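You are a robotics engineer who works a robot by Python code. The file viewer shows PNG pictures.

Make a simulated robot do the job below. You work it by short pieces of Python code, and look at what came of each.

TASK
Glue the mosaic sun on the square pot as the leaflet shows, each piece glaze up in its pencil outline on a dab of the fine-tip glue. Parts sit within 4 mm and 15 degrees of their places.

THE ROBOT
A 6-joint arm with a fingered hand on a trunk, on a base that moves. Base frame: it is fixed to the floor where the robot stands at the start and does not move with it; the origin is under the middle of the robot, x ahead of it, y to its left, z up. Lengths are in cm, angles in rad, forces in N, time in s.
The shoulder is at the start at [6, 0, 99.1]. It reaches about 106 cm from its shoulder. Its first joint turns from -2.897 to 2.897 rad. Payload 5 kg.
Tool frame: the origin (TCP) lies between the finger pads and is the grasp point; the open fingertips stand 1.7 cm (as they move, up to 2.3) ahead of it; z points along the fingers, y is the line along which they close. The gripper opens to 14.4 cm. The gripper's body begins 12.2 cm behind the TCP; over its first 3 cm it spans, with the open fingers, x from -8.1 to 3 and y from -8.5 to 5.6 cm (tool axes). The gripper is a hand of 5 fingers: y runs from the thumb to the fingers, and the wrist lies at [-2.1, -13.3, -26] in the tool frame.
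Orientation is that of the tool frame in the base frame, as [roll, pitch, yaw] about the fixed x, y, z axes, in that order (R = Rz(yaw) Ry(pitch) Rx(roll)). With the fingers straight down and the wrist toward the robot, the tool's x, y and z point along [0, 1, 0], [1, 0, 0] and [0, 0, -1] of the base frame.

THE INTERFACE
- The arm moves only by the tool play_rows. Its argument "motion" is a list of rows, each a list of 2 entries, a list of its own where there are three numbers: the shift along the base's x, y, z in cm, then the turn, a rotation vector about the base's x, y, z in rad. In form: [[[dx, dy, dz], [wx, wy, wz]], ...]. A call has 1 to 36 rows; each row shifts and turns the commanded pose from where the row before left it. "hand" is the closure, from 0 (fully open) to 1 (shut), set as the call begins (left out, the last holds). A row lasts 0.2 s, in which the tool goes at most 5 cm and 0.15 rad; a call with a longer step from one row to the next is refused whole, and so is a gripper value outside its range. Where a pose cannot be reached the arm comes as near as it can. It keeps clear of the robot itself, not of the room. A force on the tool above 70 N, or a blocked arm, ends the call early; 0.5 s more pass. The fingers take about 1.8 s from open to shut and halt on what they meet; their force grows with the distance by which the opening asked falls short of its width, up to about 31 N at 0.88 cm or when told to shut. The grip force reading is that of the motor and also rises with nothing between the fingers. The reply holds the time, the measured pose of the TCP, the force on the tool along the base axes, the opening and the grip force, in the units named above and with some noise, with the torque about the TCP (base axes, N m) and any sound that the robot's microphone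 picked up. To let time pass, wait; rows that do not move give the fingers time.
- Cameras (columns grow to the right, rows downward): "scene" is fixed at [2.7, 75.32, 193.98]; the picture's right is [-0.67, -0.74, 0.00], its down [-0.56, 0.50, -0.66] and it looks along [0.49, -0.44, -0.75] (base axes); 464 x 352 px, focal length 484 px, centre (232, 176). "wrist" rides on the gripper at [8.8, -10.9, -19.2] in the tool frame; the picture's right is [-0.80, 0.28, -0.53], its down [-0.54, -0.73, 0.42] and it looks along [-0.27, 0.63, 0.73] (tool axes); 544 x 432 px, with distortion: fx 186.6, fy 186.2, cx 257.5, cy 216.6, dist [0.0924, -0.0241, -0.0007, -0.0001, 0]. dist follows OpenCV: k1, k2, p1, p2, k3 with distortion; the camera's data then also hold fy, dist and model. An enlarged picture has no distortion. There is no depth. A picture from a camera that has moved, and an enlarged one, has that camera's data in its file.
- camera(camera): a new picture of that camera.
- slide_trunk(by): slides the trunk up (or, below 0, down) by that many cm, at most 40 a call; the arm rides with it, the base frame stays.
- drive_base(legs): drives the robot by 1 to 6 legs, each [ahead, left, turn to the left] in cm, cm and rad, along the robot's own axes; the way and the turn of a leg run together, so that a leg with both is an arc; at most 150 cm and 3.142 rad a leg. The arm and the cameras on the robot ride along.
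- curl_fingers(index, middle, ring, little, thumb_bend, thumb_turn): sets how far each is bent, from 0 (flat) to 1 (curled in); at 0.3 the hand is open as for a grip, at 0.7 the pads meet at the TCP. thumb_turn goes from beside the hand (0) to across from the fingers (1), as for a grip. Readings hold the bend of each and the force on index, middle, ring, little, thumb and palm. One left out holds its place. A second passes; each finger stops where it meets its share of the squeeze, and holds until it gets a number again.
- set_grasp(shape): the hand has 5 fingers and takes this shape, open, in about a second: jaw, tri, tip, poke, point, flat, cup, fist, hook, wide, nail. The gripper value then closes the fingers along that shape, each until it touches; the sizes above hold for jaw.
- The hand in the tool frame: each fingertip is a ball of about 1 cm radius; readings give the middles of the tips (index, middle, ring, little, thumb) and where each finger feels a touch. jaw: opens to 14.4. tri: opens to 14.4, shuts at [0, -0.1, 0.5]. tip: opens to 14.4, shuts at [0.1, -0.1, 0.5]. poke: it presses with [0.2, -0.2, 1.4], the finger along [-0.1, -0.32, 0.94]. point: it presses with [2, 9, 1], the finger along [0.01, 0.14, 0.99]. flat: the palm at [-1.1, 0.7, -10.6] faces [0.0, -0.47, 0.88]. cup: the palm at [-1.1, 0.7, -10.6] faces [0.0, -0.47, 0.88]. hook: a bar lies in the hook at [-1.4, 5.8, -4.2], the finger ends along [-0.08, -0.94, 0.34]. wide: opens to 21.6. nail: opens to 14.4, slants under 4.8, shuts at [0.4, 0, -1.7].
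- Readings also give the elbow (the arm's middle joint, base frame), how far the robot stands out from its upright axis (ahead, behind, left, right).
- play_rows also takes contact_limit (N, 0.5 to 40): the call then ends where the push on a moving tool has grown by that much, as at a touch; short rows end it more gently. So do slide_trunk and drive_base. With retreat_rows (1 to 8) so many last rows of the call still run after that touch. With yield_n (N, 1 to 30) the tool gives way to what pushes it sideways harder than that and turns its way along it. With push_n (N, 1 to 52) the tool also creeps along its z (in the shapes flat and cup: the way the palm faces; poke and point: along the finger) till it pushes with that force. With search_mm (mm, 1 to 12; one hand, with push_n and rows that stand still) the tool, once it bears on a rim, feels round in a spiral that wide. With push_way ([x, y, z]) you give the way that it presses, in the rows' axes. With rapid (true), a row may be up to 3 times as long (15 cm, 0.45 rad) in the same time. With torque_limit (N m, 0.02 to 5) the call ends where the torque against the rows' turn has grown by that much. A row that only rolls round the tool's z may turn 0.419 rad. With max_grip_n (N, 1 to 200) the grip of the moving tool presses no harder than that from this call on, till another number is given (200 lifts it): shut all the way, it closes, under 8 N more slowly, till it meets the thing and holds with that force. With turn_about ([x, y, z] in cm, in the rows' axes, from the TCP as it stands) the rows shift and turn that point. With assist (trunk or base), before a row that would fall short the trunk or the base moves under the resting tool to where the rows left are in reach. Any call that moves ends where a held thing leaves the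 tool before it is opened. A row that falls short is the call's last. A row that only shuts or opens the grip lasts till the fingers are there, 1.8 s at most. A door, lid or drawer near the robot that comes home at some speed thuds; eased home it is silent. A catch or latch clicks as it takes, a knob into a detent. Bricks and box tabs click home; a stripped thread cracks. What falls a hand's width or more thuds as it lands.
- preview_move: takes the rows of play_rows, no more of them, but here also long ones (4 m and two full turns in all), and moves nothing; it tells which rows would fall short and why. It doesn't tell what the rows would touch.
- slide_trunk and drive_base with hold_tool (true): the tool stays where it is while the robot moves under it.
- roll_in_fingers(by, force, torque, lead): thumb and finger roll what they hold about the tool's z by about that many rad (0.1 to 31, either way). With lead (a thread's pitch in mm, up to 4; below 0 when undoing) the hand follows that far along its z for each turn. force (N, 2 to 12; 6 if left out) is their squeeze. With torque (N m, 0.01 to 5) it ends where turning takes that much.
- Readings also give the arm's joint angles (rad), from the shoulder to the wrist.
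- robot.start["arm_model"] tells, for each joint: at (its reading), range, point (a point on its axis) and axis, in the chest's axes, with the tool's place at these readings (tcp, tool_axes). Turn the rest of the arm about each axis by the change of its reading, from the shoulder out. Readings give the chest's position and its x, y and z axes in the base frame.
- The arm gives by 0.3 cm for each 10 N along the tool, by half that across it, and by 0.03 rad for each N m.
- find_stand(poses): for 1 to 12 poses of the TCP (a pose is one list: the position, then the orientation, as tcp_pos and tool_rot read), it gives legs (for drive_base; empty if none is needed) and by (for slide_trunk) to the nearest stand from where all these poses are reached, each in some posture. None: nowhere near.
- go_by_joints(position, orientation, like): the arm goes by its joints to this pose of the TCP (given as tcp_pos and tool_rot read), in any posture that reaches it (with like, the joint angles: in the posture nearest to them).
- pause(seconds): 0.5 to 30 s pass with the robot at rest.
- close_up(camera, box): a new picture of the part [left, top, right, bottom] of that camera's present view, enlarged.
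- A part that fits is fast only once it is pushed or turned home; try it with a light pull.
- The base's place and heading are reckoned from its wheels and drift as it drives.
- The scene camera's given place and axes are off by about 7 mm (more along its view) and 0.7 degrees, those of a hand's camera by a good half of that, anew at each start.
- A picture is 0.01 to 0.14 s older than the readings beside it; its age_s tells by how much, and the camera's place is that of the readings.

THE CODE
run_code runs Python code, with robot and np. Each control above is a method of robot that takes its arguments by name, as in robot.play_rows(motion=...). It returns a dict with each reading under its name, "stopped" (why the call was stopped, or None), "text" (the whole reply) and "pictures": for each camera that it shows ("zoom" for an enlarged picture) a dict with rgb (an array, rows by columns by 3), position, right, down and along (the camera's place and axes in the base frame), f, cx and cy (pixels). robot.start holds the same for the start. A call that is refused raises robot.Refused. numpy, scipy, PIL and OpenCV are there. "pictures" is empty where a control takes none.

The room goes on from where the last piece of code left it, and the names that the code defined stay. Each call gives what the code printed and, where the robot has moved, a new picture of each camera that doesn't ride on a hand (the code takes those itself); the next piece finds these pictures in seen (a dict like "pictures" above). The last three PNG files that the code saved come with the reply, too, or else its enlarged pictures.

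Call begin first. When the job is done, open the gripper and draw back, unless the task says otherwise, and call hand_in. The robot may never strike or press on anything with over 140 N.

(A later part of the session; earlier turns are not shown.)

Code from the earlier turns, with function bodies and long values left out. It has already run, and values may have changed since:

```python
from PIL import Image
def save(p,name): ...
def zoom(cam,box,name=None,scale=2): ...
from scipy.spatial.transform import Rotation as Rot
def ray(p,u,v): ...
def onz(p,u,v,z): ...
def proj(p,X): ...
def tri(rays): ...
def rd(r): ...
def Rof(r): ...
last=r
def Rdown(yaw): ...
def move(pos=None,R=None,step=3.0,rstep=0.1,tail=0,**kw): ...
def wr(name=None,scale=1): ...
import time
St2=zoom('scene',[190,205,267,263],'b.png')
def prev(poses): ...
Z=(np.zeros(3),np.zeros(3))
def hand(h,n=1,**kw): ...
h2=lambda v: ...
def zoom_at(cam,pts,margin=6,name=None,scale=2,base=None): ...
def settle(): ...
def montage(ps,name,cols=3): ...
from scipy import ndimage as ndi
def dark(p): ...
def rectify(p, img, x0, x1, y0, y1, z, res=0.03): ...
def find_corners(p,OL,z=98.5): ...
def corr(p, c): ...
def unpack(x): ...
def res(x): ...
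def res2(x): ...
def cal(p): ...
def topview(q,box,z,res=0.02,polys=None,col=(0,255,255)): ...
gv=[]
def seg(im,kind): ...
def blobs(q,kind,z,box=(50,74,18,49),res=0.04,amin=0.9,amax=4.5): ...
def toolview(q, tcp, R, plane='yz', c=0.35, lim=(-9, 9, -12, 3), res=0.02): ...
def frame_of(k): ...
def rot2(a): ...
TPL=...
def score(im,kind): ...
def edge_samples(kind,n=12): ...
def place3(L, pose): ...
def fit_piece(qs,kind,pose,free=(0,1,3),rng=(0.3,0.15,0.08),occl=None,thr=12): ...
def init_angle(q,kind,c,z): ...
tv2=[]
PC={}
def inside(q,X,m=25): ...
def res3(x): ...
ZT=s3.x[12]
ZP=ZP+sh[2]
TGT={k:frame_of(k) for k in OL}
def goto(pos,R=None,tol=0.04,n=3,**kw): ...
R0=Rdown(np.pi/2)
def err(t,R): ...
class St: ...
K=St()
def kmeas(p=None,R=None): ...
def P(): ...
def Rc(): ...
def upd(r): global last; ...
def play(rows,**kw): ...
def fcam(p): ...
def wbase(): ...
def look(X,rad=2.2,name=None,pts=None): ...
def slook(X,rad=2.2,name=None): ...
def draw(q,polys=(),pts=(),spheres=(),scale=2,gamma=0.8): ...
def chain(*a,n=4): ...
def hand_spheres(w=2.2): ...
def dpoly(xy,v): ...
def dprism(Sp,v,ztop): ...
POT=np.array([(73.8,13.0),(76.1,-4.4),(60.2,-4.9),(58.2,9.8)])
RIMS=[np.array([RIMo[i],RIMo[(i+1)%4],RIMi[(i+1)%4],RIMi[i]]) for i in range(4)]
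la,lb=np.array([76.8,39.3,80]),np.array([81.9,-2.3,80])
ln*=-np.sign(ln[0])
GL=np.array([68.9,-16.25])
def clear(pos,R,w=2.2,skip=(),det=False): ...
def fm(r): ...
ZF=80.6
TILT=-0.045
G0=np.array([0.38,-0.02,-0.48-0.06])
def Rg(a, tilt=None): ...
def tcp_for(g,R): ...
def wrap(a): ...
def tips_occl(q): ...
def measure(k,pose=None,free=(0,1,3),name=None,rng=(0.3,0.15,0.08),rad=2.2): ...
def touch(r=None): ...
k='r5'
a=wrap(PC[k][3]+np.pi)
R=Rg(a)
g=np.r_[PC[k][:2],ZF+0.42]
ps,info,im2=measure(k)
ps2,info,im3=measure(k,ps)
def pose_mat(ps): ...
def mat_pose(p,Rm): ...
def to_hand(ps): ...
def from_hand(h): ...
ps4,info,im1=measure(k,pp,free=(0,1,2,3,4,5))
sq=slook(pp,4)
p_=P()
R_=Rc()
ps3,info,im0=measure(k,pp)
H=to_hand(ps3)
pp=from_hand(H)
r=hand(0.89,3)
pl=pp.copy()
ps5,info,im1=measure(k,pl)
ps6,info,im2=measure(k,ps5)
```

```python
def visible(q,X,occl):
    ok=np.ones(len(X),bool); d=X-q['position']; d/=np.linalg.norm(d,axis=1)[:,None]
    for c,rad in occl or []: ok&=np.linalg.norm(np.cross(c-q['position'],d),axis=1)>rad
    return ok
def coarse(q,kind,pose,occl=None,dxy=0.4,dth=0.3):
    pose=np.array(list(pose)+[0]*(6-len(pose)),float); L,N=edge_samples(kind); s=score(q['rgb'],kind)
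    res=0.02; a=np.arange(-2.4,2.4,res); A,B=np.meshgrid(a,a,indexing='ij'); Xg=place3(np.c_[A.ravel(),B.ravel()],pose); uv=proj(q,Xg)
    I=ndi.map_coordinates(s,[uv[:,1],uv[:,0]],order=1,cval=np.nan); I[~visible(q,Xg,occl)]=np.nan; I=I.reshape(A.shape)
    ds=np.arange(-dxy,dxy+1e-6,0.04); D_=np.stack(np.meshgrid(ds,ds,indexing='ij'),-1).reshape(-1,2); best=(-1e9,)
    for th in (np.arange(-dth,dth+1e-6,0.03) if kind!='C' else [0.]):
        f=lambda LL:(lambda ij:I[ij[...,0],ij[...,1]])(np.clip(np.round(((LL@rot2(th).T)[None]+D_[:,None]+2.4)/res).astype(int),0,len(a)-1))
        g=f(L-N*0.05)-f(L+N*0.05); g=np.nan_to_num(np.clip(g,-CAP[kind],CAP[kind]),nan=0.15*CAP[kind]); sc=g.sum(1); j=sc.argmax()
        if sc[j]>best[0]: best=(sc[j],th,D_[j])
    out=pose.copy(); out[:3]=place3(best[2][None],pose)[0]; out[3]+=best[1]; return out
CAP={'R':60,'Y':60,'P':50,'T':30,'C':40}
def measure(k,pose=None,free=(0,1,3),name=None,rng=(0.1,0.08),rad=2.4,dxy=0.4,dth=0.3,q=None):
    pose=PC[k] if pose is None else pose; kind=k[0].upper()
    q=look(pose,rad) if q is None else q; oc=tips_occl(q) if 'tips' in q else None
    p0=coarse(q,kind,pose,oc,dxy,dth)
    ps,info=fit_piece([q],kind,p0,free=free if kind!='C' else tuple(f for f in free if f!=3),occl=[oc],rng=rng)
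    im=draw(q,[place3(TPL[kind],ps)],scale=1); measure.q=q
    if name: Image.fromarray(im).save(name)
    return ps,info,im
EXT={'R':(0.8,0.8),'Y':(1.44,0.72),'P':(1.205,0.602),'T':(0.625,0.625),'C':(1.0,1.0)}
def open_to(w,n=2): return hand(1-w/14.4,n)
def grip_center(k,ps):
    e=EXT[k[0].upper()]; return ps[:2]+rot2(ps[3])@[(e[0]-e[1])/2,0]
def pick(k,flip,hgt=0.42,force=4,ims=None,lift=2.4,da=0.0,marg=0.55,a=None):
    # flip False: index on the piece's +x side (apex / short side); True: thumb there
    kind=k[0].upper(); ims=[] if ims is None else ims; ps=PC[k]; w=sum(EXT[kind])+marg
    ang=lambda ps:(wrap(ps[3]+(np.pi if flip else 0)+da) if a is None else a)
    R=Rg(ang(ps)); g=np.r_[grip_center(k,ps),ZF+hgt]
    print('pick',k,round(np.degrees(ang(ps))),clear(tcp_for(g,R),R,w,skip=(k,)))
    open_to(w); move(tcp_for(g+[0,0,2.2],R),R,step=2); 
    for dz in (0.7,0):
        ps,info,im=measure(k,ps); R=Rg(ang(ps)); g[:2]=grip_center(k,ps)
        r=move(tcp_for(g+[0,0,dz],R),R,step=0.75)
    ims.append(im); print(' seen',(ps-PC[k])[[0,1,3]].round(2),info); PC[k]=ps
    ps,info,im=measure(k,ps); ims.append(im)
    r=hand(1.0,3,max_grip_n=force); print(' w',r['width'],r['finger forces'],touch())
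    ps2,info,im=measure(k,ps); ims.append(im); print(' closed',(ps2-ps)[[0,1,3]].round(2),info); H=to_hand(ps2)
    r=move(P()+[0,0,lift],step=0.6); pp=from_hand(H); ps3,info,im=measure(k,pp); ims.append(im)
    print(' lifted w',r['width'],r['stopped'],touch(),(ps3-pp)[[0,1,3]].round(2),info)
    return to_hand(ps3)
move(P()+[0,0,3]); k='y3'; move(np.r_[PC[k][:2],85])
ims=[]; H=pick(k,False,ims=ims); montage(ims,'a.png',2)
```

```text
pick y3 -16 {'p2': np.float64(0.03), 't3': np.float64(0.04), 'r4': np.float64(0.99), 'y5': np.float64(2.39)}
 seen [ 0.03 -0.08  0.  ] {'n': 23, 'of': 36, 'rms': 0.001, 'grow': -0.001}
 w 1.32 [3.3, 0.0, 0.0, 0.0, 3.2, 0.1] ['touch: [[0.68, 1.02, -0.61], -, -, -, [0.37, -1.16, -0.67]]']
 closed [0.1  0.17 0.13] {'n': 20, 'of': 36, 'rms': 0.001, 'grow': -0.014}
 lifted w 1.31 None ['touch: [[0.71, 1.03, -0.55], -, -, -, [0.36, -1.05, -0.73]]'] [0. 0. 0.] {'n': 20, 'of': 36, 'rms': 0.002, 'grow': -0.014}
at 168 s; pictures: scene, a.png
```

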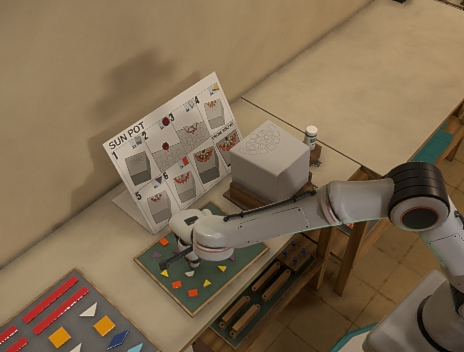

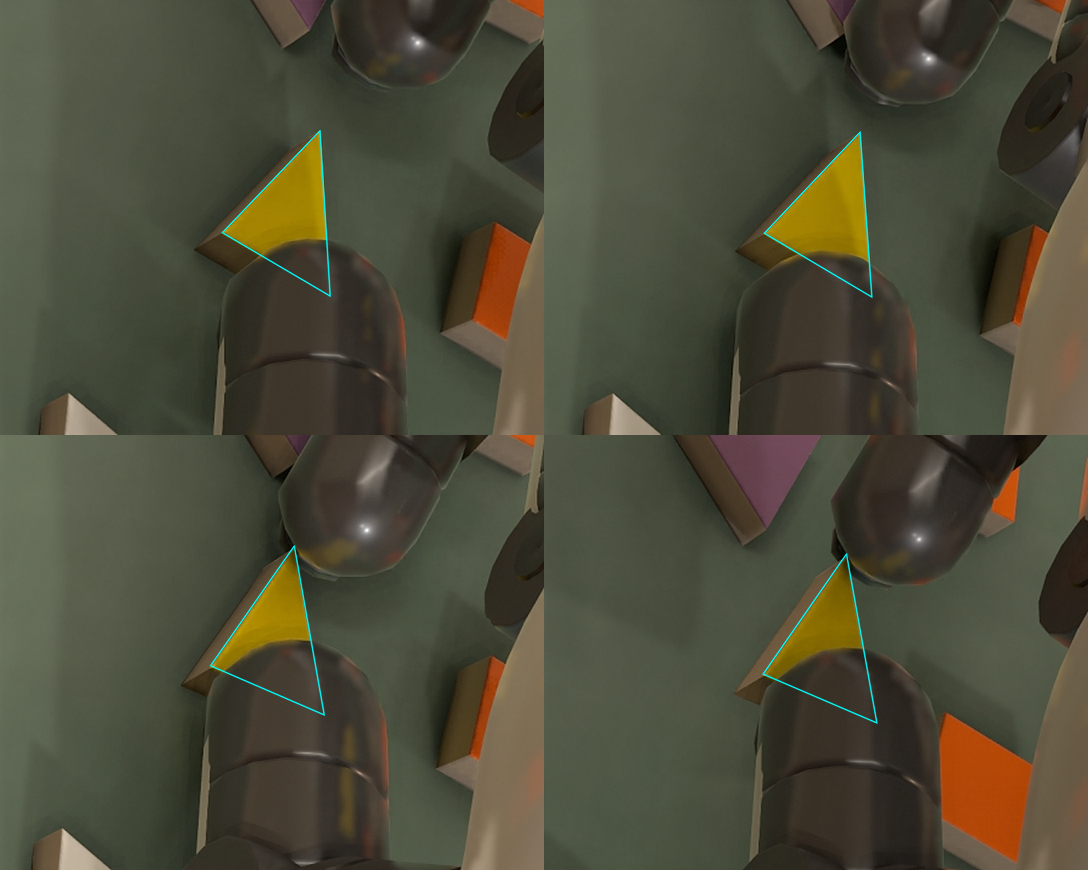

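```python
def test_carry(k,H,ims,drop=0.33,dw=0.75):
    p_=P(); R_=Rc(); kind=k[0].upper()
    move(p_+[-3,0,14],step=3); move(p_+[-5,5,20],Rot.from_rotvec([0,0,0.8])*R_); move(p_+[0,0,6],R_); r=move(p_,R_,step=2)
    pp=from_hand(H); ps3,info,im0=measure(k,pp); print('carried',r['width'],(ps3-pp)[[0,1,3]].round(2),info,touch()); H=to_hand(ps3); ims.append(im0)
    move(P()+[0,0,ZT+drop-ps3[2]],step=0.5); pp=from_hand(H); pp,info,im0=measure(k,pp); ims.append(im0); p_=P()
    r=open_to(last['width']+dw,3); print(r['width'],r['fingertips'][0],r['fingertips'][4])
    pl=pp.copy(); pl[2]=ZT; pl[4:]=0; pl[:2]+=(P()-p_)[:2]
    ps5,info,im1=measure(k,pl); print('landed',(ps5-pl)[[0,1,3]].round(2),info); ims.append(im1)
    move(P()+[0,0,1.6],step=0.6); ps6,info,im2=measure(k,ps5); print((ps6-ps5)[[0,1,3]].round(2),info); PC[k]=ps6; ims.append(im2)
ims=[]; test_carry(k,H,ims); montage(ims,'a.png',2)
```

```text
carried 1.21 [-0.03  0.03 -0.01] {'n': 19, 'of': 36, 'rms': 0.001, 'grow': -0.0} ['touch: [[0.72, 0.94, -0.49], -, -, -, [0.68, -1.13, -0.72]]']
1.95 [0.36, 1.99, -1.54] [0.34, -2.18, -1.83]
landed [0.03 0.01 0.03] {'n': 21, 'of': 36, 'rms': 0.0, 'grow': -0.003}
[-0.07  0.03 -0.  ] {'n': 24, 'of': 36, 'rms': 0.0, 'grow': -0.001}
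at 179 s; pictures: scene, a.png
```

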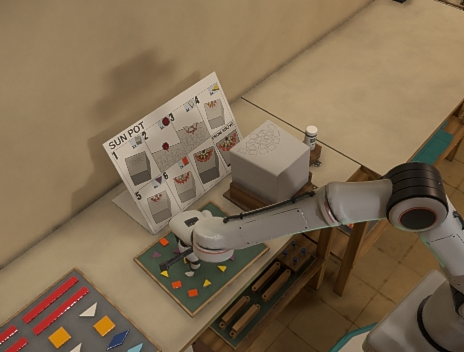

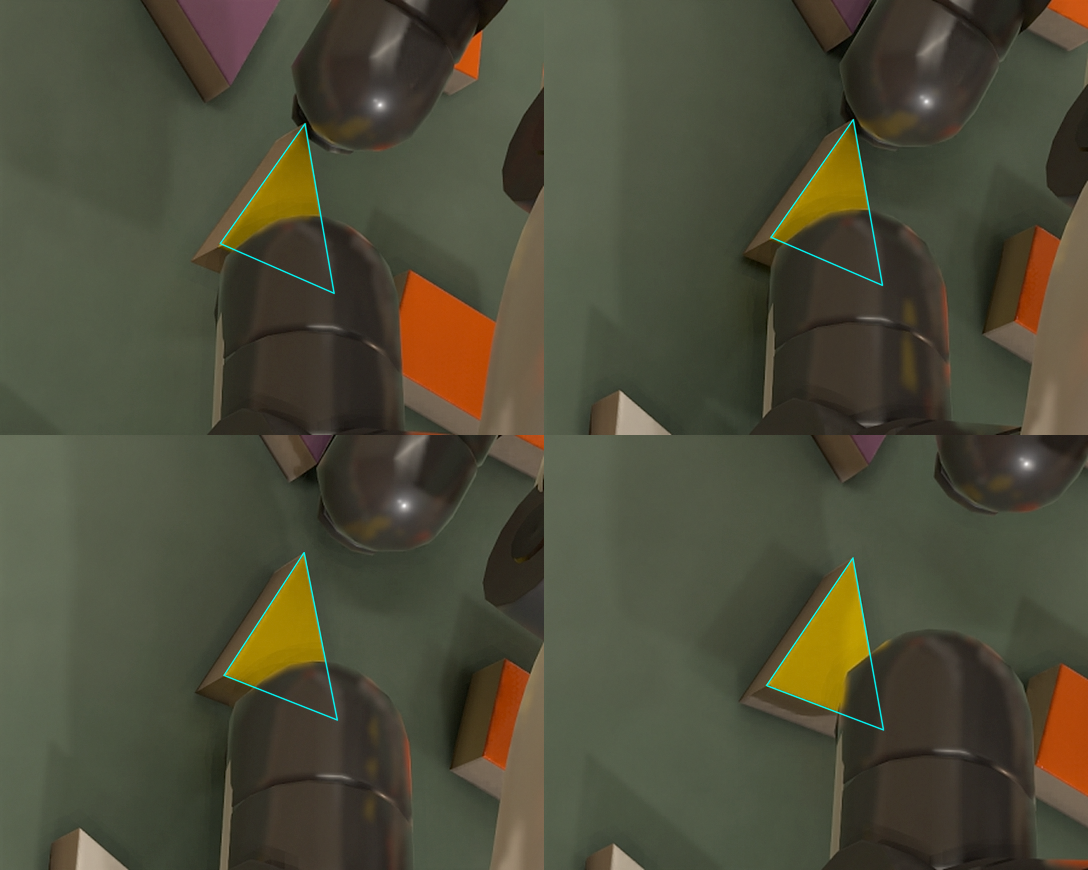

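```python
move(P()+[0,0,5])
for a in range(-120,121,15):
    R=Rg(np.radians(a)); t=tcp_for(np.r_[PC['c1'][:2],ZF+0.2],R); print(a,{k:float(v) for k,v in clear(t,R,2.6,skip=('c1',)).items()})
q=look(PC['c1'],3.5); save(q,'a.png'); print(q['position'])
```

```text
-120 {'rim': -0.43, 't1': 0.25, 'y1': 1.04, 'cradle': 1.38}
-105 {'rim': -0.43, 'cradle': 0.57, 'y1': 0.64, 't1': 0.98}
-90 {'rim': -0.26, 'cradle': 0.17, 'y1': 1.26, 't2': 1.56}
-75 {'rim': -0.26, 'cradle': 0.21, 't2': 1.2, 'pot': 2.16}
-60 {'rim': -0.43, 'cradle': 0.29, 't1': 1.73, 't2': 1.78}
-45 {'cradle': -0.6, 'rim': -0.43, 't1': 1.22, 'pot': 1.62}
-30 {'cradle': -1.0, 'rim': -0.43, 't1': 0.69, 'pot': 1.02}
-15 {'cradle': -0.88, 't1': 0.2, 'rim': 0.26, 'p3': 0.5}
0 {'cradle': -0.26, 't1': -0.16, 'p3': 0.08, 'pot': 0.8}
15 {'t1': -0.22, 'rim': 0.24, 'cradle': 0.35, 'pot': 0.57}
30 {'pot': -0.82, 'rim': -0.2, 't1': -0.17, 'cradle': 0.83}
45 {'pot': -2.24, 'rim': -0.52, 't1': -0.02, 'cradle': 1.7}
60 {'pot': -2.87, 'rim': -0.52, 't1': 0.4, 'cradle': 1.03}
75 {'pot': -3.21, 'rim': -0.39, 'cradle': 0.26, 't1': 1.12}
90 {'pot': -3.28, 'rim': -0.39, 'cradle': -0.11, 't1': 1.78}
105 {'pot': -2.99, 'rim': -0.39, 'cradle': -0.06, 't1': 2.16}
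120 {'pot': -2.36, 'rim': -0.52, 'cradle': 0.42, 't1': 1.74}
[ 55.3412548   48.28441297 105.70656953]
at 180 s; pictures: scene, a.png
```

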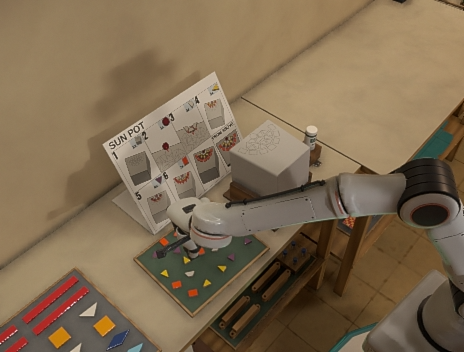

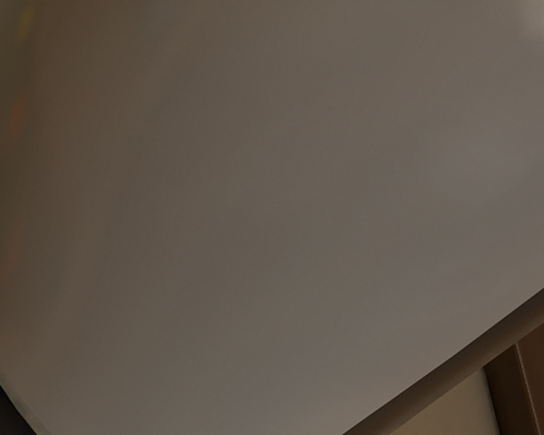

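```python
move([63,38,89],Rg(np.radians(-115))); rd(last)
qc1=look(PC['c1'],2.0); qc2=look([64,14,83],9); 
sC=slook([64,21,81],1.5); 
montage([draw(qc1,scale=1),draw(qc2,scale=1),draw(sC,scale=1)],'a.png',3); print(qc1['position'])
Scr=zoom('scene',[215,160,325,240],'b.png'); Scr['cam']='scene'
```

```text
!! None ['out of reach, approached as far as the arm can: row 14 (row 14: joint 5 at its end (1 is at the shoulder); short by 0.2 cm and 0.087 rad)']
t 183.4 pos [63.22 37.79 88.96] rot [ 3.1   -0.005  0.035] F [-0.3, 0.7, -0.3] w 1.95 ff 0.1 stop None
[ 71.24579419  49.24463232 107.13061595]
at 183 s; pictures: scene, a.png, b.png
```

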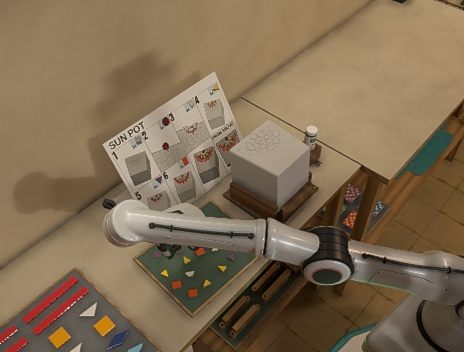

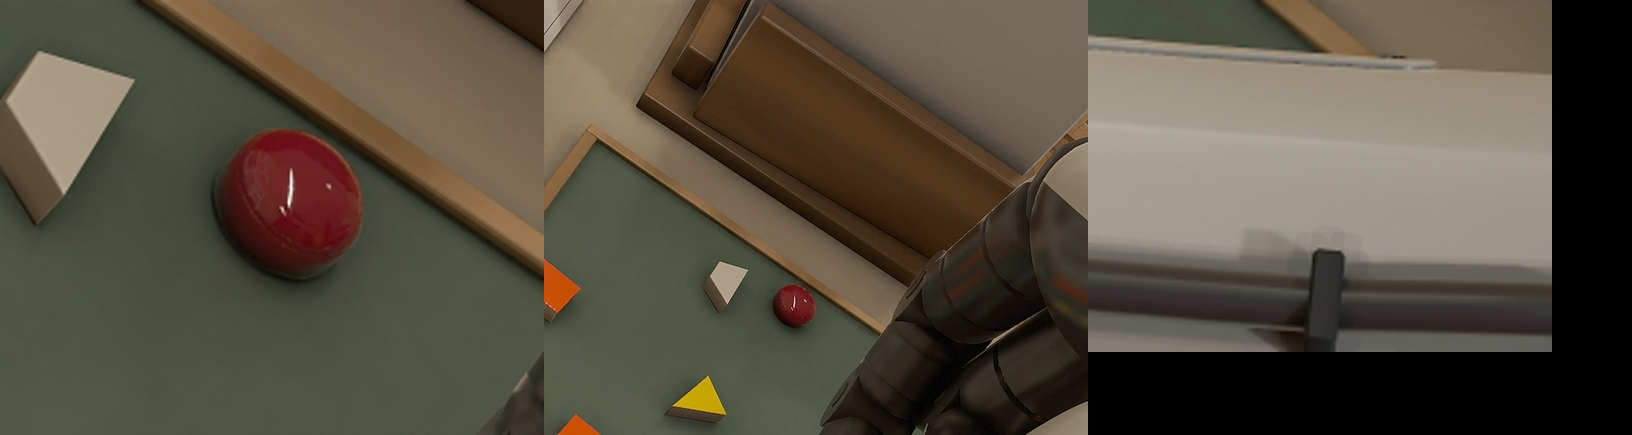

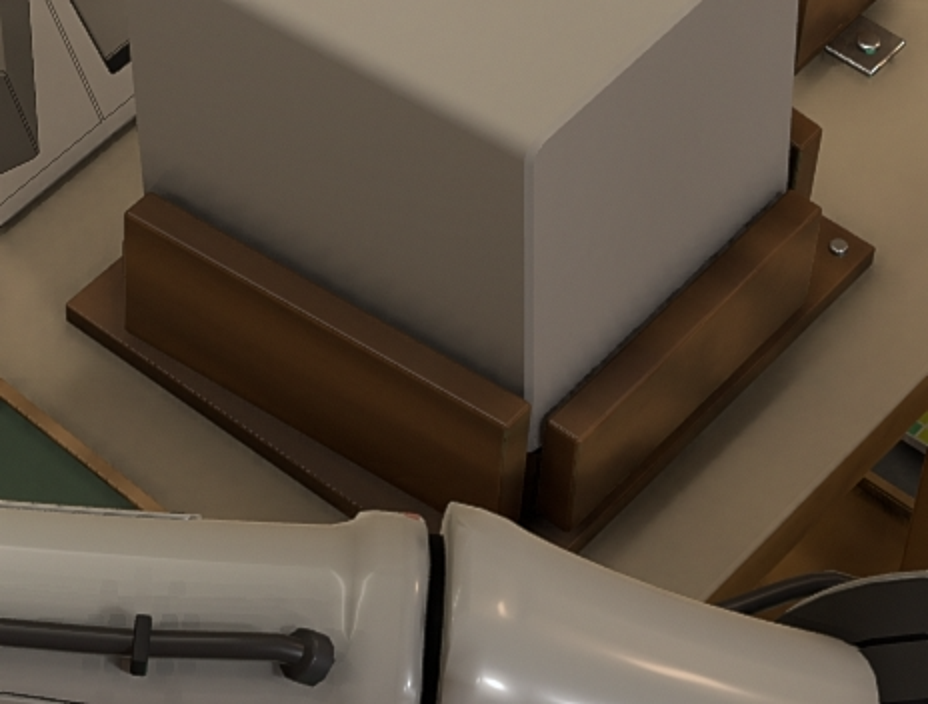

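```python
qs_=cal(Scr)
X1,e=tri([ray(qs_,*h2((125,212))),ray(qc2,217,15)]); print(X1,e)
print([onz(qs_,*h2(u),X1[2]).round(1) for u in [(125,212),(506,430),(578,442),(820,210)]])
print([onz(qs_,*h2(u),80.9).round(1) for u in [(66,305),(873,250)]])
print(last['text'])
move([60,36,92],R0)
```

```text
[72.36636028 14.29786096 87.51195925] [0.07195777255750598, 0.07195777255748312]
[array([72.3, 14.3, 87.5]), array([56.8, 11.2, 87.5]), array([54.9,  9.8, 87.5]), array([56.5, -3.6, 87.5])]
[array([74.7, 15.1, 80.9]), array([57.3, -8.5, 80.9])]
clock: 183.4
tcp_pos: [63.22, 37.79, 88.96]
tool_rot: [3.1, -0.005, 0.035]
force: [-0.3, 0.7, -0.3]
ft_torque: [0.01, -0.02, -0.02]
width: 1.95
finger_force: 0.1
shape: nail
bend: [0.72, 0.93, 0.95, 0.96, 0.5, 1.0]
finger forces: [0.0, 0.0, 0.0, 0.0, 0.1, 0.1]
fingertips: [[0.36, 1.99, -1.54], [-1.16, -0.42, -6.7], [-3.51, -0.95, -7.91], [-5.16, -1.23, -8.81], [0.34, -2.18, -1.83]]
joint angles: [-0.763, 1.204, 0.0, 0.302, -1.85, 2.845, 0.859]
elbow: [30.9, 23.6, 107.89]
out of reach, approached as far as the arm can: row 14 (row 14: joint 5 at its end (1 is at the shoulder); short by 0.2 cm and 0.087 rad)
joints allow a turn about the tool's z of: [0.0, 0.0]
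trunk travel left (down, up): [-40.0, 19.0]
robot x, y, heading: [0.07, -0.14, -0.002]
stands out: [73.1, 31.9, 58.6, 31.9]
chest position: [0.12, 0.23, 98.7]
chest axes: [[1.0, 0.0, -0.0013], [0.0, 1.0, -0.0019], [0.0013, 0.0019, 1.0]]
at 187 s; pictures: scene
```

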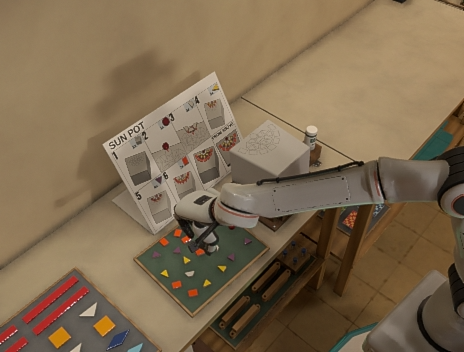

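```python
CRAD=np.array([(72.6,14.4),(76.5,13.5),(78,-6.5),(56.5,-5.5),(54.9,9.8),(56.8,11.3)])
def clear(pos,R,w=2.2,skip=(),det=False):
    H=hand_spheres(w); Sp=np.c_[pos+R.apply(H[:,:3]),H[:,3]]; o={}
    o['pot']=dprism(Sp,POT,ZP); o['cradle']=dprism(Sp,CRAD,87.6)
    m=(Sp[:,1]<41+Sp[:,3])&(Sp[:,1]>-3-Sp[:,3])&(Sp[:,2]<106.5+Sp[:,3]); o['leaf']=(((Sp[m,:3]-la)@ln)-Sp[m,3]).min() if m.any() else 99
    o['rim']=min(dprism(Sp,v,81.25) for v in RIMS)
    o['glue']=dprism(Sp,GL+1.7*TPL['C'],92.5)
    for k,v in PC.items():
        if k in skip or np.linalg.norm(v[:3]-pos)>15: continue
        o[k]=dprism(Sp,place3(TPL[k[0].upper()],v),v[2]+(0.35 if k=='c1' else 0))
    for k in skip: o.pop(k,None)
    return {k:round(float(v),2) for k,v in sorted(o.items(),key=lambda kv:kv[1])[:4]}
t0=time.time()
def arange_ok(xy,z,zup):
    out=[]
    for sg in (-1,1):
        okk=0
        for a in range(20,141,10):
            R=Rg(np.radians(sg*a))
            s=prev([(tcp_for(np.r_[xy,zup],Rg(0)),Rg(0)),(tcp_for(np.r_[xy,zup],R),R),(tcp_for(np.r_[xy,z],R),R)])
            if not s.startswith('every'): break
            okk=a
        out.append(sg*okk)
    return out
RNG={}
for k in ['r1','r2','p1','c1','p3','r7','r5','y2']: RNG[k]=arange_ok(PC[k][:2],81,86); print(k,PC[k][:2].round(1),RNG[k],round(time.time()-t0))
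for k in ['C','R1','R7','R4']: RNG[k]=arange_ok(TGT[k][0],99.2,104); print(k,RNG[k],round(time.time()-t0))
```

```text
r1 [73.  28.3] [-80, 110] 2
r2 [72.3 38.7] [-60, 100] 4
p1 [70.4 42.9] [-50, 100] 5
c1 [64. 21.] [-130, 140] 8
p3 [57.2 21.2] [-140, 140] 11
r7 [54.7 42.5] [-100, 140] 13
r5 [63.2 33.2] [-100, 140] 15
y2 [64.  44.4] [-70, 120] 17
C [-100, 90] 19
R1 [-110, 80] 22
R7 [-100, 100] 24
R4 [-110, 110] 26
at 187 s; pictures: scene
```

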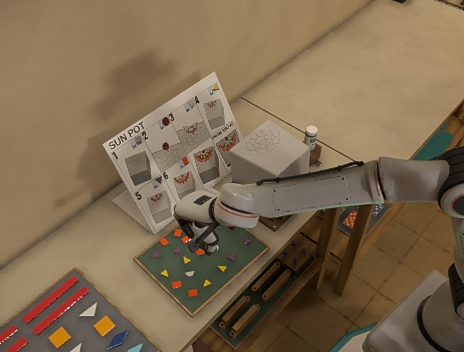

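```python
def grips(kind):
    v=TPL[kind]; G={}
    if kind=='R':
        return {'n0':(np.zeros(2),0,1.6),'n1':(np.zeros(2),np.pi,1.6),'l0':(np.zeros(2),np.pi/2,2.16),'l1':(np.zeros(2),-np.pi/2,2.16)}
    def flat(i,nm):
        a,b=v[i],v[(i+1)%len(v)]; t=(b-a)/np.linalg.norm(b-a); n=np.array([-t[1],t[0]]); n*=np.sign(n@(a+b))
        j=(v@n).argmin(); w=(a-v[j])@n; c=v[j]+n*w/2
        G[nm+'t']=(c,np.arctan2(-n[1],-n[0]),w); G[nm+'i']=(c,np.arctan2(n[1],n[0]),w)
    if kind in 'YP': flat(1,'b'); flat(0,'l'); flat(2,'m')
    if kind=='T':
        G['bt']=(np.zeros(2),0,1.25); G['bi']=(np.zeros(2),np.pi,1.25); flat(1,'l'); flat(3,'m')
    return G
GR={k:grips(k) for k in 'RYPT'}
for kind in 'TYPR':
    print(kind,{g:(c.round(2).tolist(),round(np.degrees(f)),round(w,2)) for g,(c,f,w) in GR[kind].items()})
    for k,ps in PC.items():
        if k[0].upper()!=kind: continue
        s=k+': '
        gone=[n for n in PC if 'CTYPR'.index(n[0].upper())<'CTYPR'.index(kind)]
        for g,(c,f,w) in GR[kind].items():
            a=wrap(ps[3]+f)
            if -110<np.degrees(a)<125:
                R=Rg(a); cl=clear(tcp_for(np.r_[ps[:2]+rot2(ps[3])@c,ZF+0.42],R),R,w+0.55,skip=[k]+gone); m=min(cl,key=cl.get); s+=f' {g} {np.degrees(a):.0f} ({m} {cl[m]})'
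        print(s)
    for k,(c0,th) in TGT.items():
        if k[0]!=kind: continue
        print(k,' '.join(f'{g} {np.degrees(wrap(th+f)):.0f}' for g,(c,f,w) in GR[kind].items() if -100<np.degrees(wrap(th+f))<90))
```

```text
T {'bt': ([0.0, 0.0], 0, 1.25), 'bi': ([0.0, 0.0], 180, 1.25), 'lt': ([-0.1, -0.29], -119, np.float64(2.18)), 'li': ([-0.1, -0.29], 61, np.float64(2.18)), 'mt': ([-0.1, 0.29], 119, np.float64(2.18)), 'mi': ([-0.1, 0.29], -61, np.float64(2.18))}
t1:  bt -2 (cradle 0.62) li 59 (pot -2.39) mt 117 (pot -2.14) mi -63 (rim 0.27)
t2:  bi 24 (p4 0.25) lt 85 (r5 0.22) li -95 (r5 0.1) mt -37 (y4 0.34)
t3:  bi -28 (r7 0.23) lt 33 (y5 0.22) mt -89 (r6 -0.09) mi 91 (r6 0.15)
T1 bt 67 lt -52 mi 6
T2 bt 7 li 68 mi -54
T3 bt -53 li 8 mt 66
Y {'bt': ([0.36, 0.0], 0, np.float64(2.16)), 'bi': ([0.36, 0.0], 180, np.float64(2.16)), 'lt': ([-0.41, 0.13], 112, np.float64(1.64)), 'li': ([-0.41, 0.13], -68, np.float64(1.64)), 'mt': ([-0.41, -0.13], -112, np.float64(1.64)), 'mi': ([-0.41, -0.13], 68, np.float64(1.64))}
y1:  bt 51 (r4 0.36) li -17 (r1 1.68) mt -61 (r5 0.06) mi 119 (r5 0.32)
y2:  bi 1 (r6 -0.12) lt -67 (rim -0.29) li 113 (rim -0.22) mt 68 (rim -0.22)
y3:  bt -7 (p2 -0.08) lt 106 (r5 0.03) li -74 (r5 0.27) mi 61 (r5 0.43)
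y4:  bt 23 (rim 0.14) li -44 (rim 0.28) mt -89 (p4 0.19) mi 91 (p4 -0.01)
y5:  bt 98 (r7 0.04) bi -82 (r7 -0.13) li 30 (rim 0.12) mt -15 (rim 0.12)
Y1 bi 79 lt 11 mi -34
Y2 bi 42 lt -25 mi -70
Y3 bi 7 lt -61 mt 75
Y4 bi -29 lt -97 li 83 mt 39
Y5 bi -65 li 47 mt 3
P {'bt': ([0.3, 0.0], 0, np.float64(1.81)), 'bi': ([0.3, 0.0], 180, np.float64(1.81)), 'lt': ([-0.06, 0.36], 123, np.float64(1.98)), 'li': ([-0.06, 0.36], -57, np.float64(1.98)), 'mt': ([-0.06, -0.36], -123, np.float64(1.98)), 'mi': ([-0.06, -0.36], 57, np.float64(1.98))}
p1:  bt -19 (rim 0.08) lt 105 (r2 0.02) li -75 (rim 0.12) mi 38 (rim 0.31)
p2:  bi 10 (r2 0.28) lt -47 (r4 0.16) mt 66 (p1 0.37)
p3:  bt -13 (rim 0.41) lt 110 (pot -1.38) li -70 (rim 0.04) mi 44 (rim -0.11)
p4:  bt 49 (rim 0.62) li -8 (rim 0.14) mt -75 (p3 0.75) mi 105 (p3 0.41)
P1 bt 61 li 4 mt -62
P2 bt 25 li -32 mt -98 mi 82
P3 bt -11 li -68 mi 45
P4 bt -48 lt 76 mi 9
R {'n0': ([0.0, 0.0], 0, 1.6), 'n1': ([0.0, 0.0], 180, 1.6), 'l0': ([0.0, 0.0], 90, 2.16), 'l1': ([0.0, 0.0], -90, 2.16)}
r1:  n0 84 (rim 0.33) n1 -96 (rim 0.25) l1 -6 (rim -0.25)
r2:  n0 92 (r3 -0.01) n1 -88 (r3 0.18) l1 2 (rim -0.25)
r3:  n0 38 (rim -0.22) l1 -52 (rim -0.21)
r4:  n1 -8 (r3 -0.07) l0 -98 (r2 1.01) l1 82 (r2 1.24)
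r5:  n1 -16 (r4 0.63) l0 -106 (r4 3.4) l1 74 (r4 3.1)
r6:  n1 -25 (rim 0.18) l1 65 (rim -0.21)
r7:  n1 -28 (rim 0.26) l1 62 (rim 0.38)
R1 n0 83 n1 -97 l1 -7
R2 n0 58 l1 -32
R3 n0 32 l1 -58
R4 n0 7 l1 -83
R5 n0 -19 l0 71
R6 n0 -44 l0 46
R7 n0 -70 l0 20
at 187 s; pictures: none, as the robot has not moved
```

```python
for a in [-90,-60,-45,-30,-20,-15,-10,-5,0]:
    R=Rg(np.radians(a)); t=tcp_for(np.r_[PC['c1'][:2],ZF+0.25],R); print(a,clear(t,R,2.6,skip=('c1',)))
# rim height: profile across the right rim in two views, against the tile t1 for reference
ims=[]
for q in (qc2,cal(St2),cal(tv2[3])):
    ps,info=fit_piece([q],'T',PC['t1'],rng=(0.4,0.2,0.08)); d=ps-PC['t1']; print(d[:2].round(2),info,q['position'].round(1))
    ims.append(topview(q,(62+d[0],70+d[0],17+d[1],25+d[1]),ZT,0.02))
montage(ims,'a.png',3)
```

```text
-90 {'rim': -0.21, 'cradle': 0.57, 'y1': 1.29, 't2': 1.58}
-60 {'rim': -0.38, 'cradle': 0.86, 't1': 1.75, 't2': 1.8}
-45 {'rim': -0.38, 'cradle': -0.08, 't1': 1.24, 'pot': 1.62}
-30 {'cradle': -0.61, 'rim': -0.38, 't1': 0.71, 'pot': 1.02}
-20 {'cradle': -0.68, 'rim': 0.17, 't1': 0.38, 'pot': 0.75}
-15 {'cradle': -0.63, 't1': 0.23, 'rim': 0.3, 'p3': 0.53}
-10 {'cradle': -0.52, 't1': 0.09, 'p3': 0.31, 'rim': 0.48}
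-5 {'cradle': -0.35, 't1': -0.04, 'p3': 0.17, 'rim': 0.68}
0 {'cradle': -0.15, 't1': -0.12, 'p3': 0.13, 'pot': 0.8}
[-0.06 -0.35] {'n': 48, 'of': 48, 'rms': 0.001, 'grow': 0.006} [ 71.2  49.2 107.1]
[ 0.01 -0.  ] {'n': 48, 'of': 48, 'rms': 0.002, 'grow': 0.004} [  2.5  74.8 193.6]
[ 0.04 -0.1 ] {'n': 48, 'of': 48, 'rms': 0.008, 'grow': 0.0} [ 56.8  30.1 121.5]
at 187 s; pictures: a.png
```

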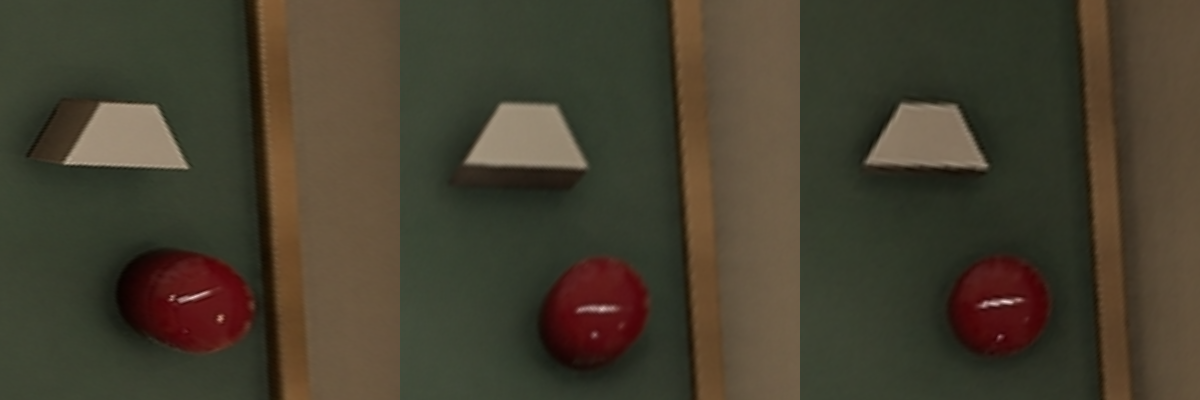

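```python
def clear(pos,R,w=2.2,skip=(),det=False):
    H=hand_spheres(w); Sp=np.c_[pos+R.apply(H[:,:3]),H[:,3]]; o={}
    o['pot']=dprism(Sp,POT,ZP); o['cradle']=dprism(Sp,CRAD,87.6)
    m=(Sp[:,1]<41+Sp[:,3])&(Sp[:,1]>-3-Sp[:,3])&(Sp[:,2]<106.5+Sp[:,3]); o['leaf']=(((Sp[m,:3]-la)@ln)-Sp[m,3]).min() if m.any() else 99
    o['rim']=min(dprism(Sp,v,80.87) for v in RIMS)
    o['glue']=dprism(Sp,GL+1.7*TPL['C'],92.5)
    for k,v in PC.items():
        if k in skip or np.linalg.norm(v[:3]-pos)>15: continue
        o[k]=dprism(Sp,place3(TPL[k[0].upper()],v),v[2]+(0.45 if k=='c1' else 0))
    for k in skip: o.pop(k,None)
    return {k:round(float(v),2) for k,v in sorted(o.items(),key=lambda kv:kv[1])[:4]}
PC['c1']=np.array([64.0,20.98,ZF+0.45,0,0,0])
k='c1'; a=np.radians(-65); R=Rg(a); g=np.r_[PC[k][:2],ZF+0.32]
print(clear(tcp_for(g,R),R,2.7,skip=(k,)))
open_to(2.3); move(tcp_for(g+[-2,7,12],R),R); move(tcp_for(g+[0,3,6],R),R,step=2); r=move(tcp_for(g+[0,0,3],R),R,step=1,contact_limit=4); rd(r)
ps,info,im=measure(k); print(ps,info)
W=wr(); sq=slook([64,16,86],9)
montage([im,W,draw(sq,scale=1)],'a.png',3)
```

```text
{'rim': 0.03, 'cradle': 0.68, 't2': 1.53, 't1': 1.93}
t 194.1 pos [63.74 20.86 83.48] rot [3.094 0.    0.436] F [0.3, -0.1, 0.2] w 2.11 ff 0.0 stop None
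[63.88479768 20.99106605 81.05        0.          0.          0.        ] {'n': 21, 'of': 48, 'rms': 0.018, 'grow': 0.01}
at 194 s; pictures: scene, a.png
```

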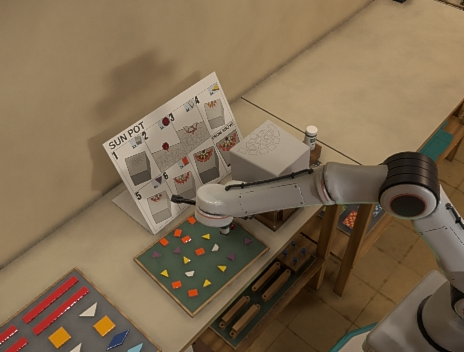

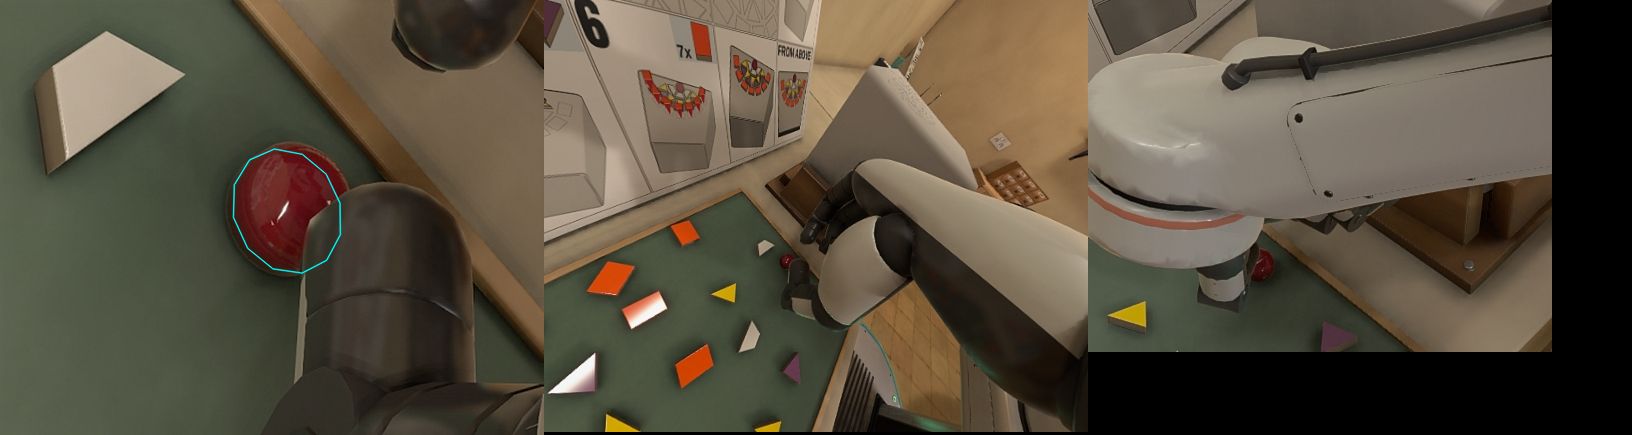

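```python
def puck(c):  # c: centre of the base
    th=np.linspace(0,2*np.pi,32,endpoint=False)
    return [np.c_[c[0]+r_*np.cos(th),c[1]+r_*np.sin(th),np.full(32,c[2]+z)] for r_,z in [(1.03,0.1),(1.03,0.55)]]
def ref_offset(k):
    ps,info,im=measure(k); return (ps-PC[k])[:2],info
move(tcp_for(g+[0,0,1.2],R),R,step=0.6,contact_limit=3)
d,info=ref_offset('t1'); print(d,info)
g[:2]=np.array([63.95,20.95])+d
r=move(tcp_for(g+[0,0,0.6],R),R,step=0.6); r=move(tcp_for(g,R),R,step=0.2,tail=2); rd(r); print(touch())
q0=look(np.r_[g[:2],81],2.4); im0=draw(q0,puck(np.r_[g[:2],ZF]),scale=1)
r=hand(1.0,3,max_grip_n=4); rd(r); print(r['fingertips'],touch())
q1=look(np.r_[g[:2],81],2.4); im1=draw(q1,puck(np.r_[g[:2],ZF]),scale=1)
r=move(P()+[0,0,2.4],step=0.6); rd(r); print(touch())
q2=look(np.r_[g[:2],83.4],2.4); im2=draw(q2,puck(np.r_[g[:2],ZF+2.4]),scale=1)
montage([im0,im1,im2],'a.png',3)
```

```text
[ 0.00254848 -0.13841238] {'n': 48, 'of': 48, 'rms': 0.001, 'grow': 0.002}
t 197.0 pos [63.77 20.7  80.59] rot [3.092 0.    0.436] F [-0.2, 1.2, 0.7] w 2.11 ff 0.1 stop None
[]
t 198.5 pos [63.78 20.7  80.61] rot [3.092 0.    0.436] F [-0.3, 0.5, 0.3] w 1.11 ff 4.5 stop None
[[0.41, 1.47, -1.62], [-1.19, -0.53, -7.68], [-3.6, -0.91, -8.72], [-5.15, -0.92, -9.59], [0.28, -1.83, -1.82]] ['touch: [[0.31, 0.84, -0.74], -, -, -, [0.28, -1.08, -0.71]]']
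t 199.9 pos [63.8  20.79 82.93] rot [3.101 0.002 0.435] F [0.3, -0.6, 0.0] w 1.11 ff 3.9 stop None
['touch: [[0.34, 0.74, -0.75], -, -, -, [0.27, -1.16, -0.69]]']
at 200 s; pictures: scene, a.png
```

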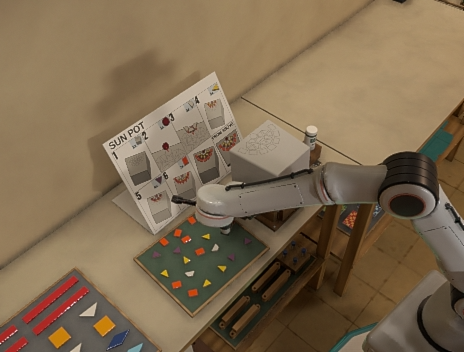

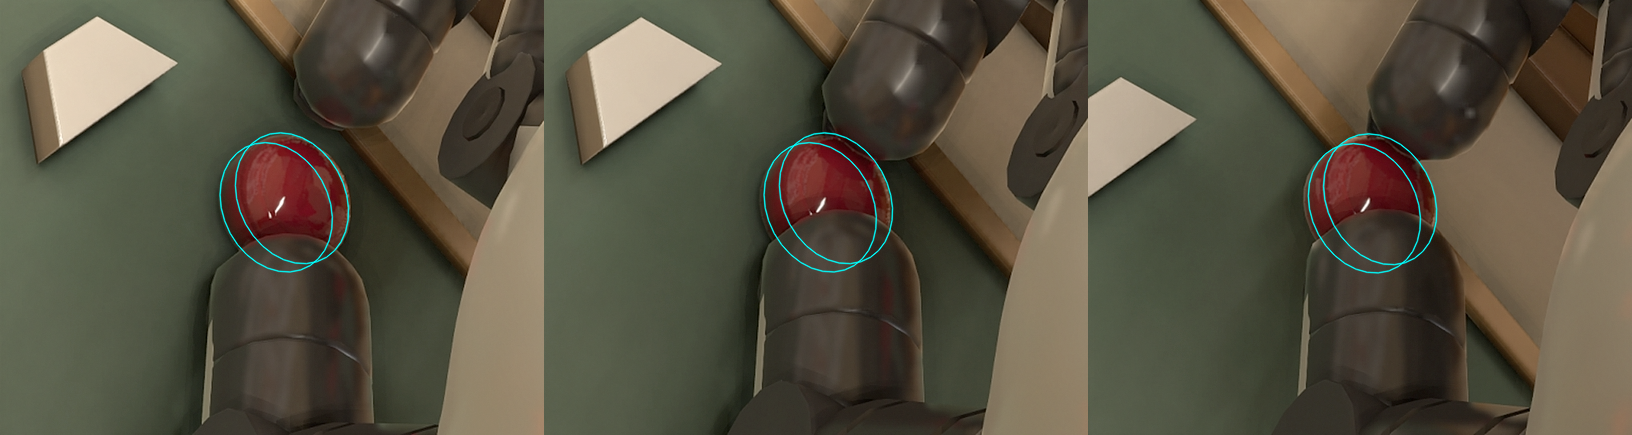

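```python
Hc=Rc().inv().apply(np.r_[g[:2],ZF+2.4]-P())+[0.05,-0.05,0]; print(Hc)
best=[]
for x in np.arange(55,71,0.5):
    for y in np.arange(24,40,1.):
        c=clear(tcp_for([x,y,ZF+0.3],Rg(0)),Rg(0),2.7,skip=('c1',)); c.pop('rim',None); best.append((min(c.values()),x,y,c))
best.sort(key=lambda b:-b[0]); print(best[:3])
```

```text
[ 0.4103667  -0.08633084 -0.19332924]
[(1.76, np.float64(56.5), np.float64(25.0), {'p4': 1.76, 'p3': 2.19, 't2': 2.67}), (1.75, np.float64(57.0), np.float64(24.0), {'p3': 1.75, 'p4': 2.37, 't2': 3.58}), (1.64, np.float64(57.0), np.float64(25.0), {'p4': 1.64, 'p3': 2.21, 't2': 2.64})]
at 200 s; pictures: none, as the robot has not moved
```

```python
move(P()+[-1,3,5],step=2); R=Rg(0); tgt=np.array([57,24.7,ZF])
move(tgt+[0,0,7]-R.apply(Hc),R); move(tgt+[0,0,0.6]-R.apply(Hc),R,step=1.5)
d,info=ref_offset('p4'); print(d,info,touch())
r=move(tgt+[0,0,0.02]-R.apply(Hc),R,step=0.2,tail=2); rd(r)
q0=look(tgt,2.4); im0=draw(q0,puck(tgt),scale=1)
open_to(2.0,3); move(P()+[0,0,1.5],step=0.6)
q1=look(tgt,2.4); im1=draw(q1,puck(tgt),scale=1)
r=hand(0.96,3); print(r['width'],r['fingertips'])
montage([im0,im1],'a.png',2)
```

```text
[-0.02360462 -0.16485178] {'n': 36, 'of': 36, 'rms': 0.001, 'grow': -0.003} ['touch: [[0.31, 0.75, -0.75], -, -, -, [0.39, -1.09, -0.76]]']
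t 206.2 pos [57.21 24.63 80.61] rot [ 3.101 -0.003  1.575] F [0.2, 0.4, 1.1] w 1.11 ff 4.2 stop None
0.61 [[0.45, 1.38, -1.57], [-1.29, -0.63, -6.75], [-3.61, -1.0, -7.94], [-5.2, -1.13, -8.87], [0.35, -1.4, -1.83]]
at 210 s; pictures: scene, a.png
```

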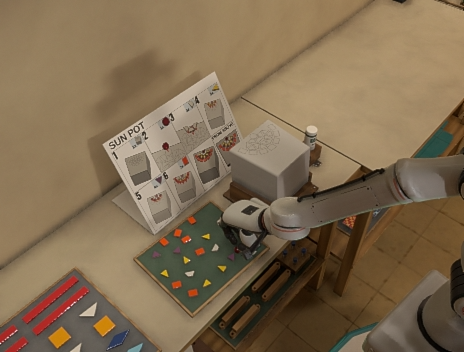

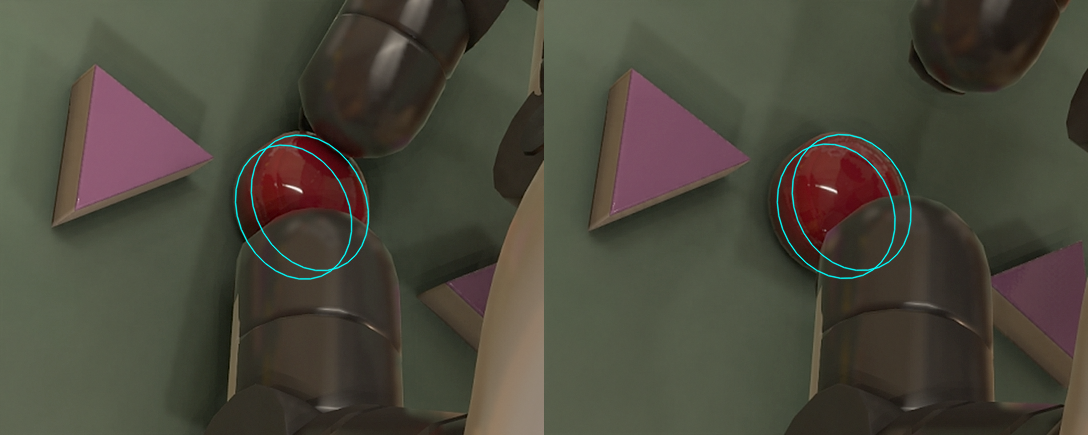

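```python
def nail_pt():
    f=np.array(last['fingertips'][0]); return f+[-0.03,-0.05,1.17]
def probe(xy,z0,z1,R,f=0.5,st=0.06):
    n=nail_pt(); move(np.r_[xy,z0+0.6]-R.apply(n),R,step=1.5); move(np.r_[xy,z0]-R.apply(n),R,step=0.6); z=z0
    while z>z1:
        r=play([((0,0,-st),(0,0,0)),Z]); z-=st
        if r['finger forces'][0]>f or r['finger forces'][4]>f: break
    out=(P()+R.apply(n)).round(2),r['finger forces'],touch(); move(P()+[0,0,1.2],step=0.6); return out
print(probe([57.05,24.8],81.9,81.2,Rg(0,0)))
print(probe(PC['p4'][:2]+[0,-0.1],81.7,81.0,Rg(0,0)))
```

```text
(array([57.04, 24.81, 81.55]), [1.4, 0.0, 0.0, 0.1, 0.0, 0.1], ['touch: [[0.82, 1.12, -0.68], -, -, -, -]'])
(array([56.11, 27.79, 81.34]), [1.1, 0.0, 0.1, 0.0, 0.0, 0.1], ['touch: [[0.74, 0.95, -0.62], -, -, -, -]'])
at 221 s; pictures: scene
```

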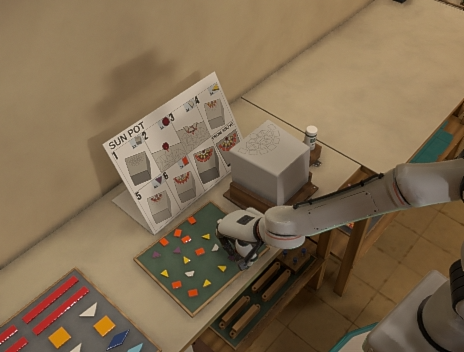

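```python
PC['c1']=np.array([57.05,24.85,ZF+0.45,0,0,0])
SAFE=108
move(P()+[0,3,6],step=2); move([57,28,SAFE],R0); move([62,-24,SAFE],R0,step=4)
r=upd(robot.set_grasp(shape='tri')); print(r['fingertips'])
for w in (6,4.5,3.2,2.8):
    r=open_to(w,2); print(r['width'],r['fingertips'])
open_to(6)
def circ(c,r_,z): 
    th=np.linspace(0,2*np.pi,48,endpoint=False); return np.c_[c[0]+r_*np.cos(th),c[1]+r_*np.sin(th),np.full(48,z)]
Sg=slook([68.9,-16.2,88],5); gq=look([68.9,-16.2,88],5)
ims=[draw(q,[circ(GL,1.6,z) for z in (92.0,89,86)],scale=1) for q in (Sg,gq,cal(gv[0]),cal(gv[1]))]
montage(ims,'a.png',2)
```

```text
[[1.06, 7.69, 0.62], [-1.31, 7.93, 0.6], [-3.5, -1.04, -7.94], [-5.2, -1.13, -8.87], [0.08, -7.86, 0.42]]
5.91 [[1.2, 3.89, 0.62], [-1.3, 3.99, 0.53], [-3.39, -0.95, -7.81], [-5.15, -1.1, -8.79], [-0.03, -4.18, 0.43]]
4.46 [[1.26, 3.21, 0.55], [-1.18, 3.21, 0.5], [-3.66, -0.99, -7.9], [-5.18, -1.15, -8.78], [-0.08, -3.22, 0.43]]
3.15 [[1.14, 2.36, 0.49], [-1.18, 2.51, 0.51], [-3.51, -0.92, -8.19], [-5.11, -1.06, -9.12], [0.06, -2.5, 0.3]]
2.86 [[1.28, 2.42, 0.5], [-1.18, 2.42, 0.64], [-3.5, -1.0, -7.79], [-5.2, -1.09, -8.85], [0.07, -2.48, 0.43]]
at 236 s; pictures: scene, a.png
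```

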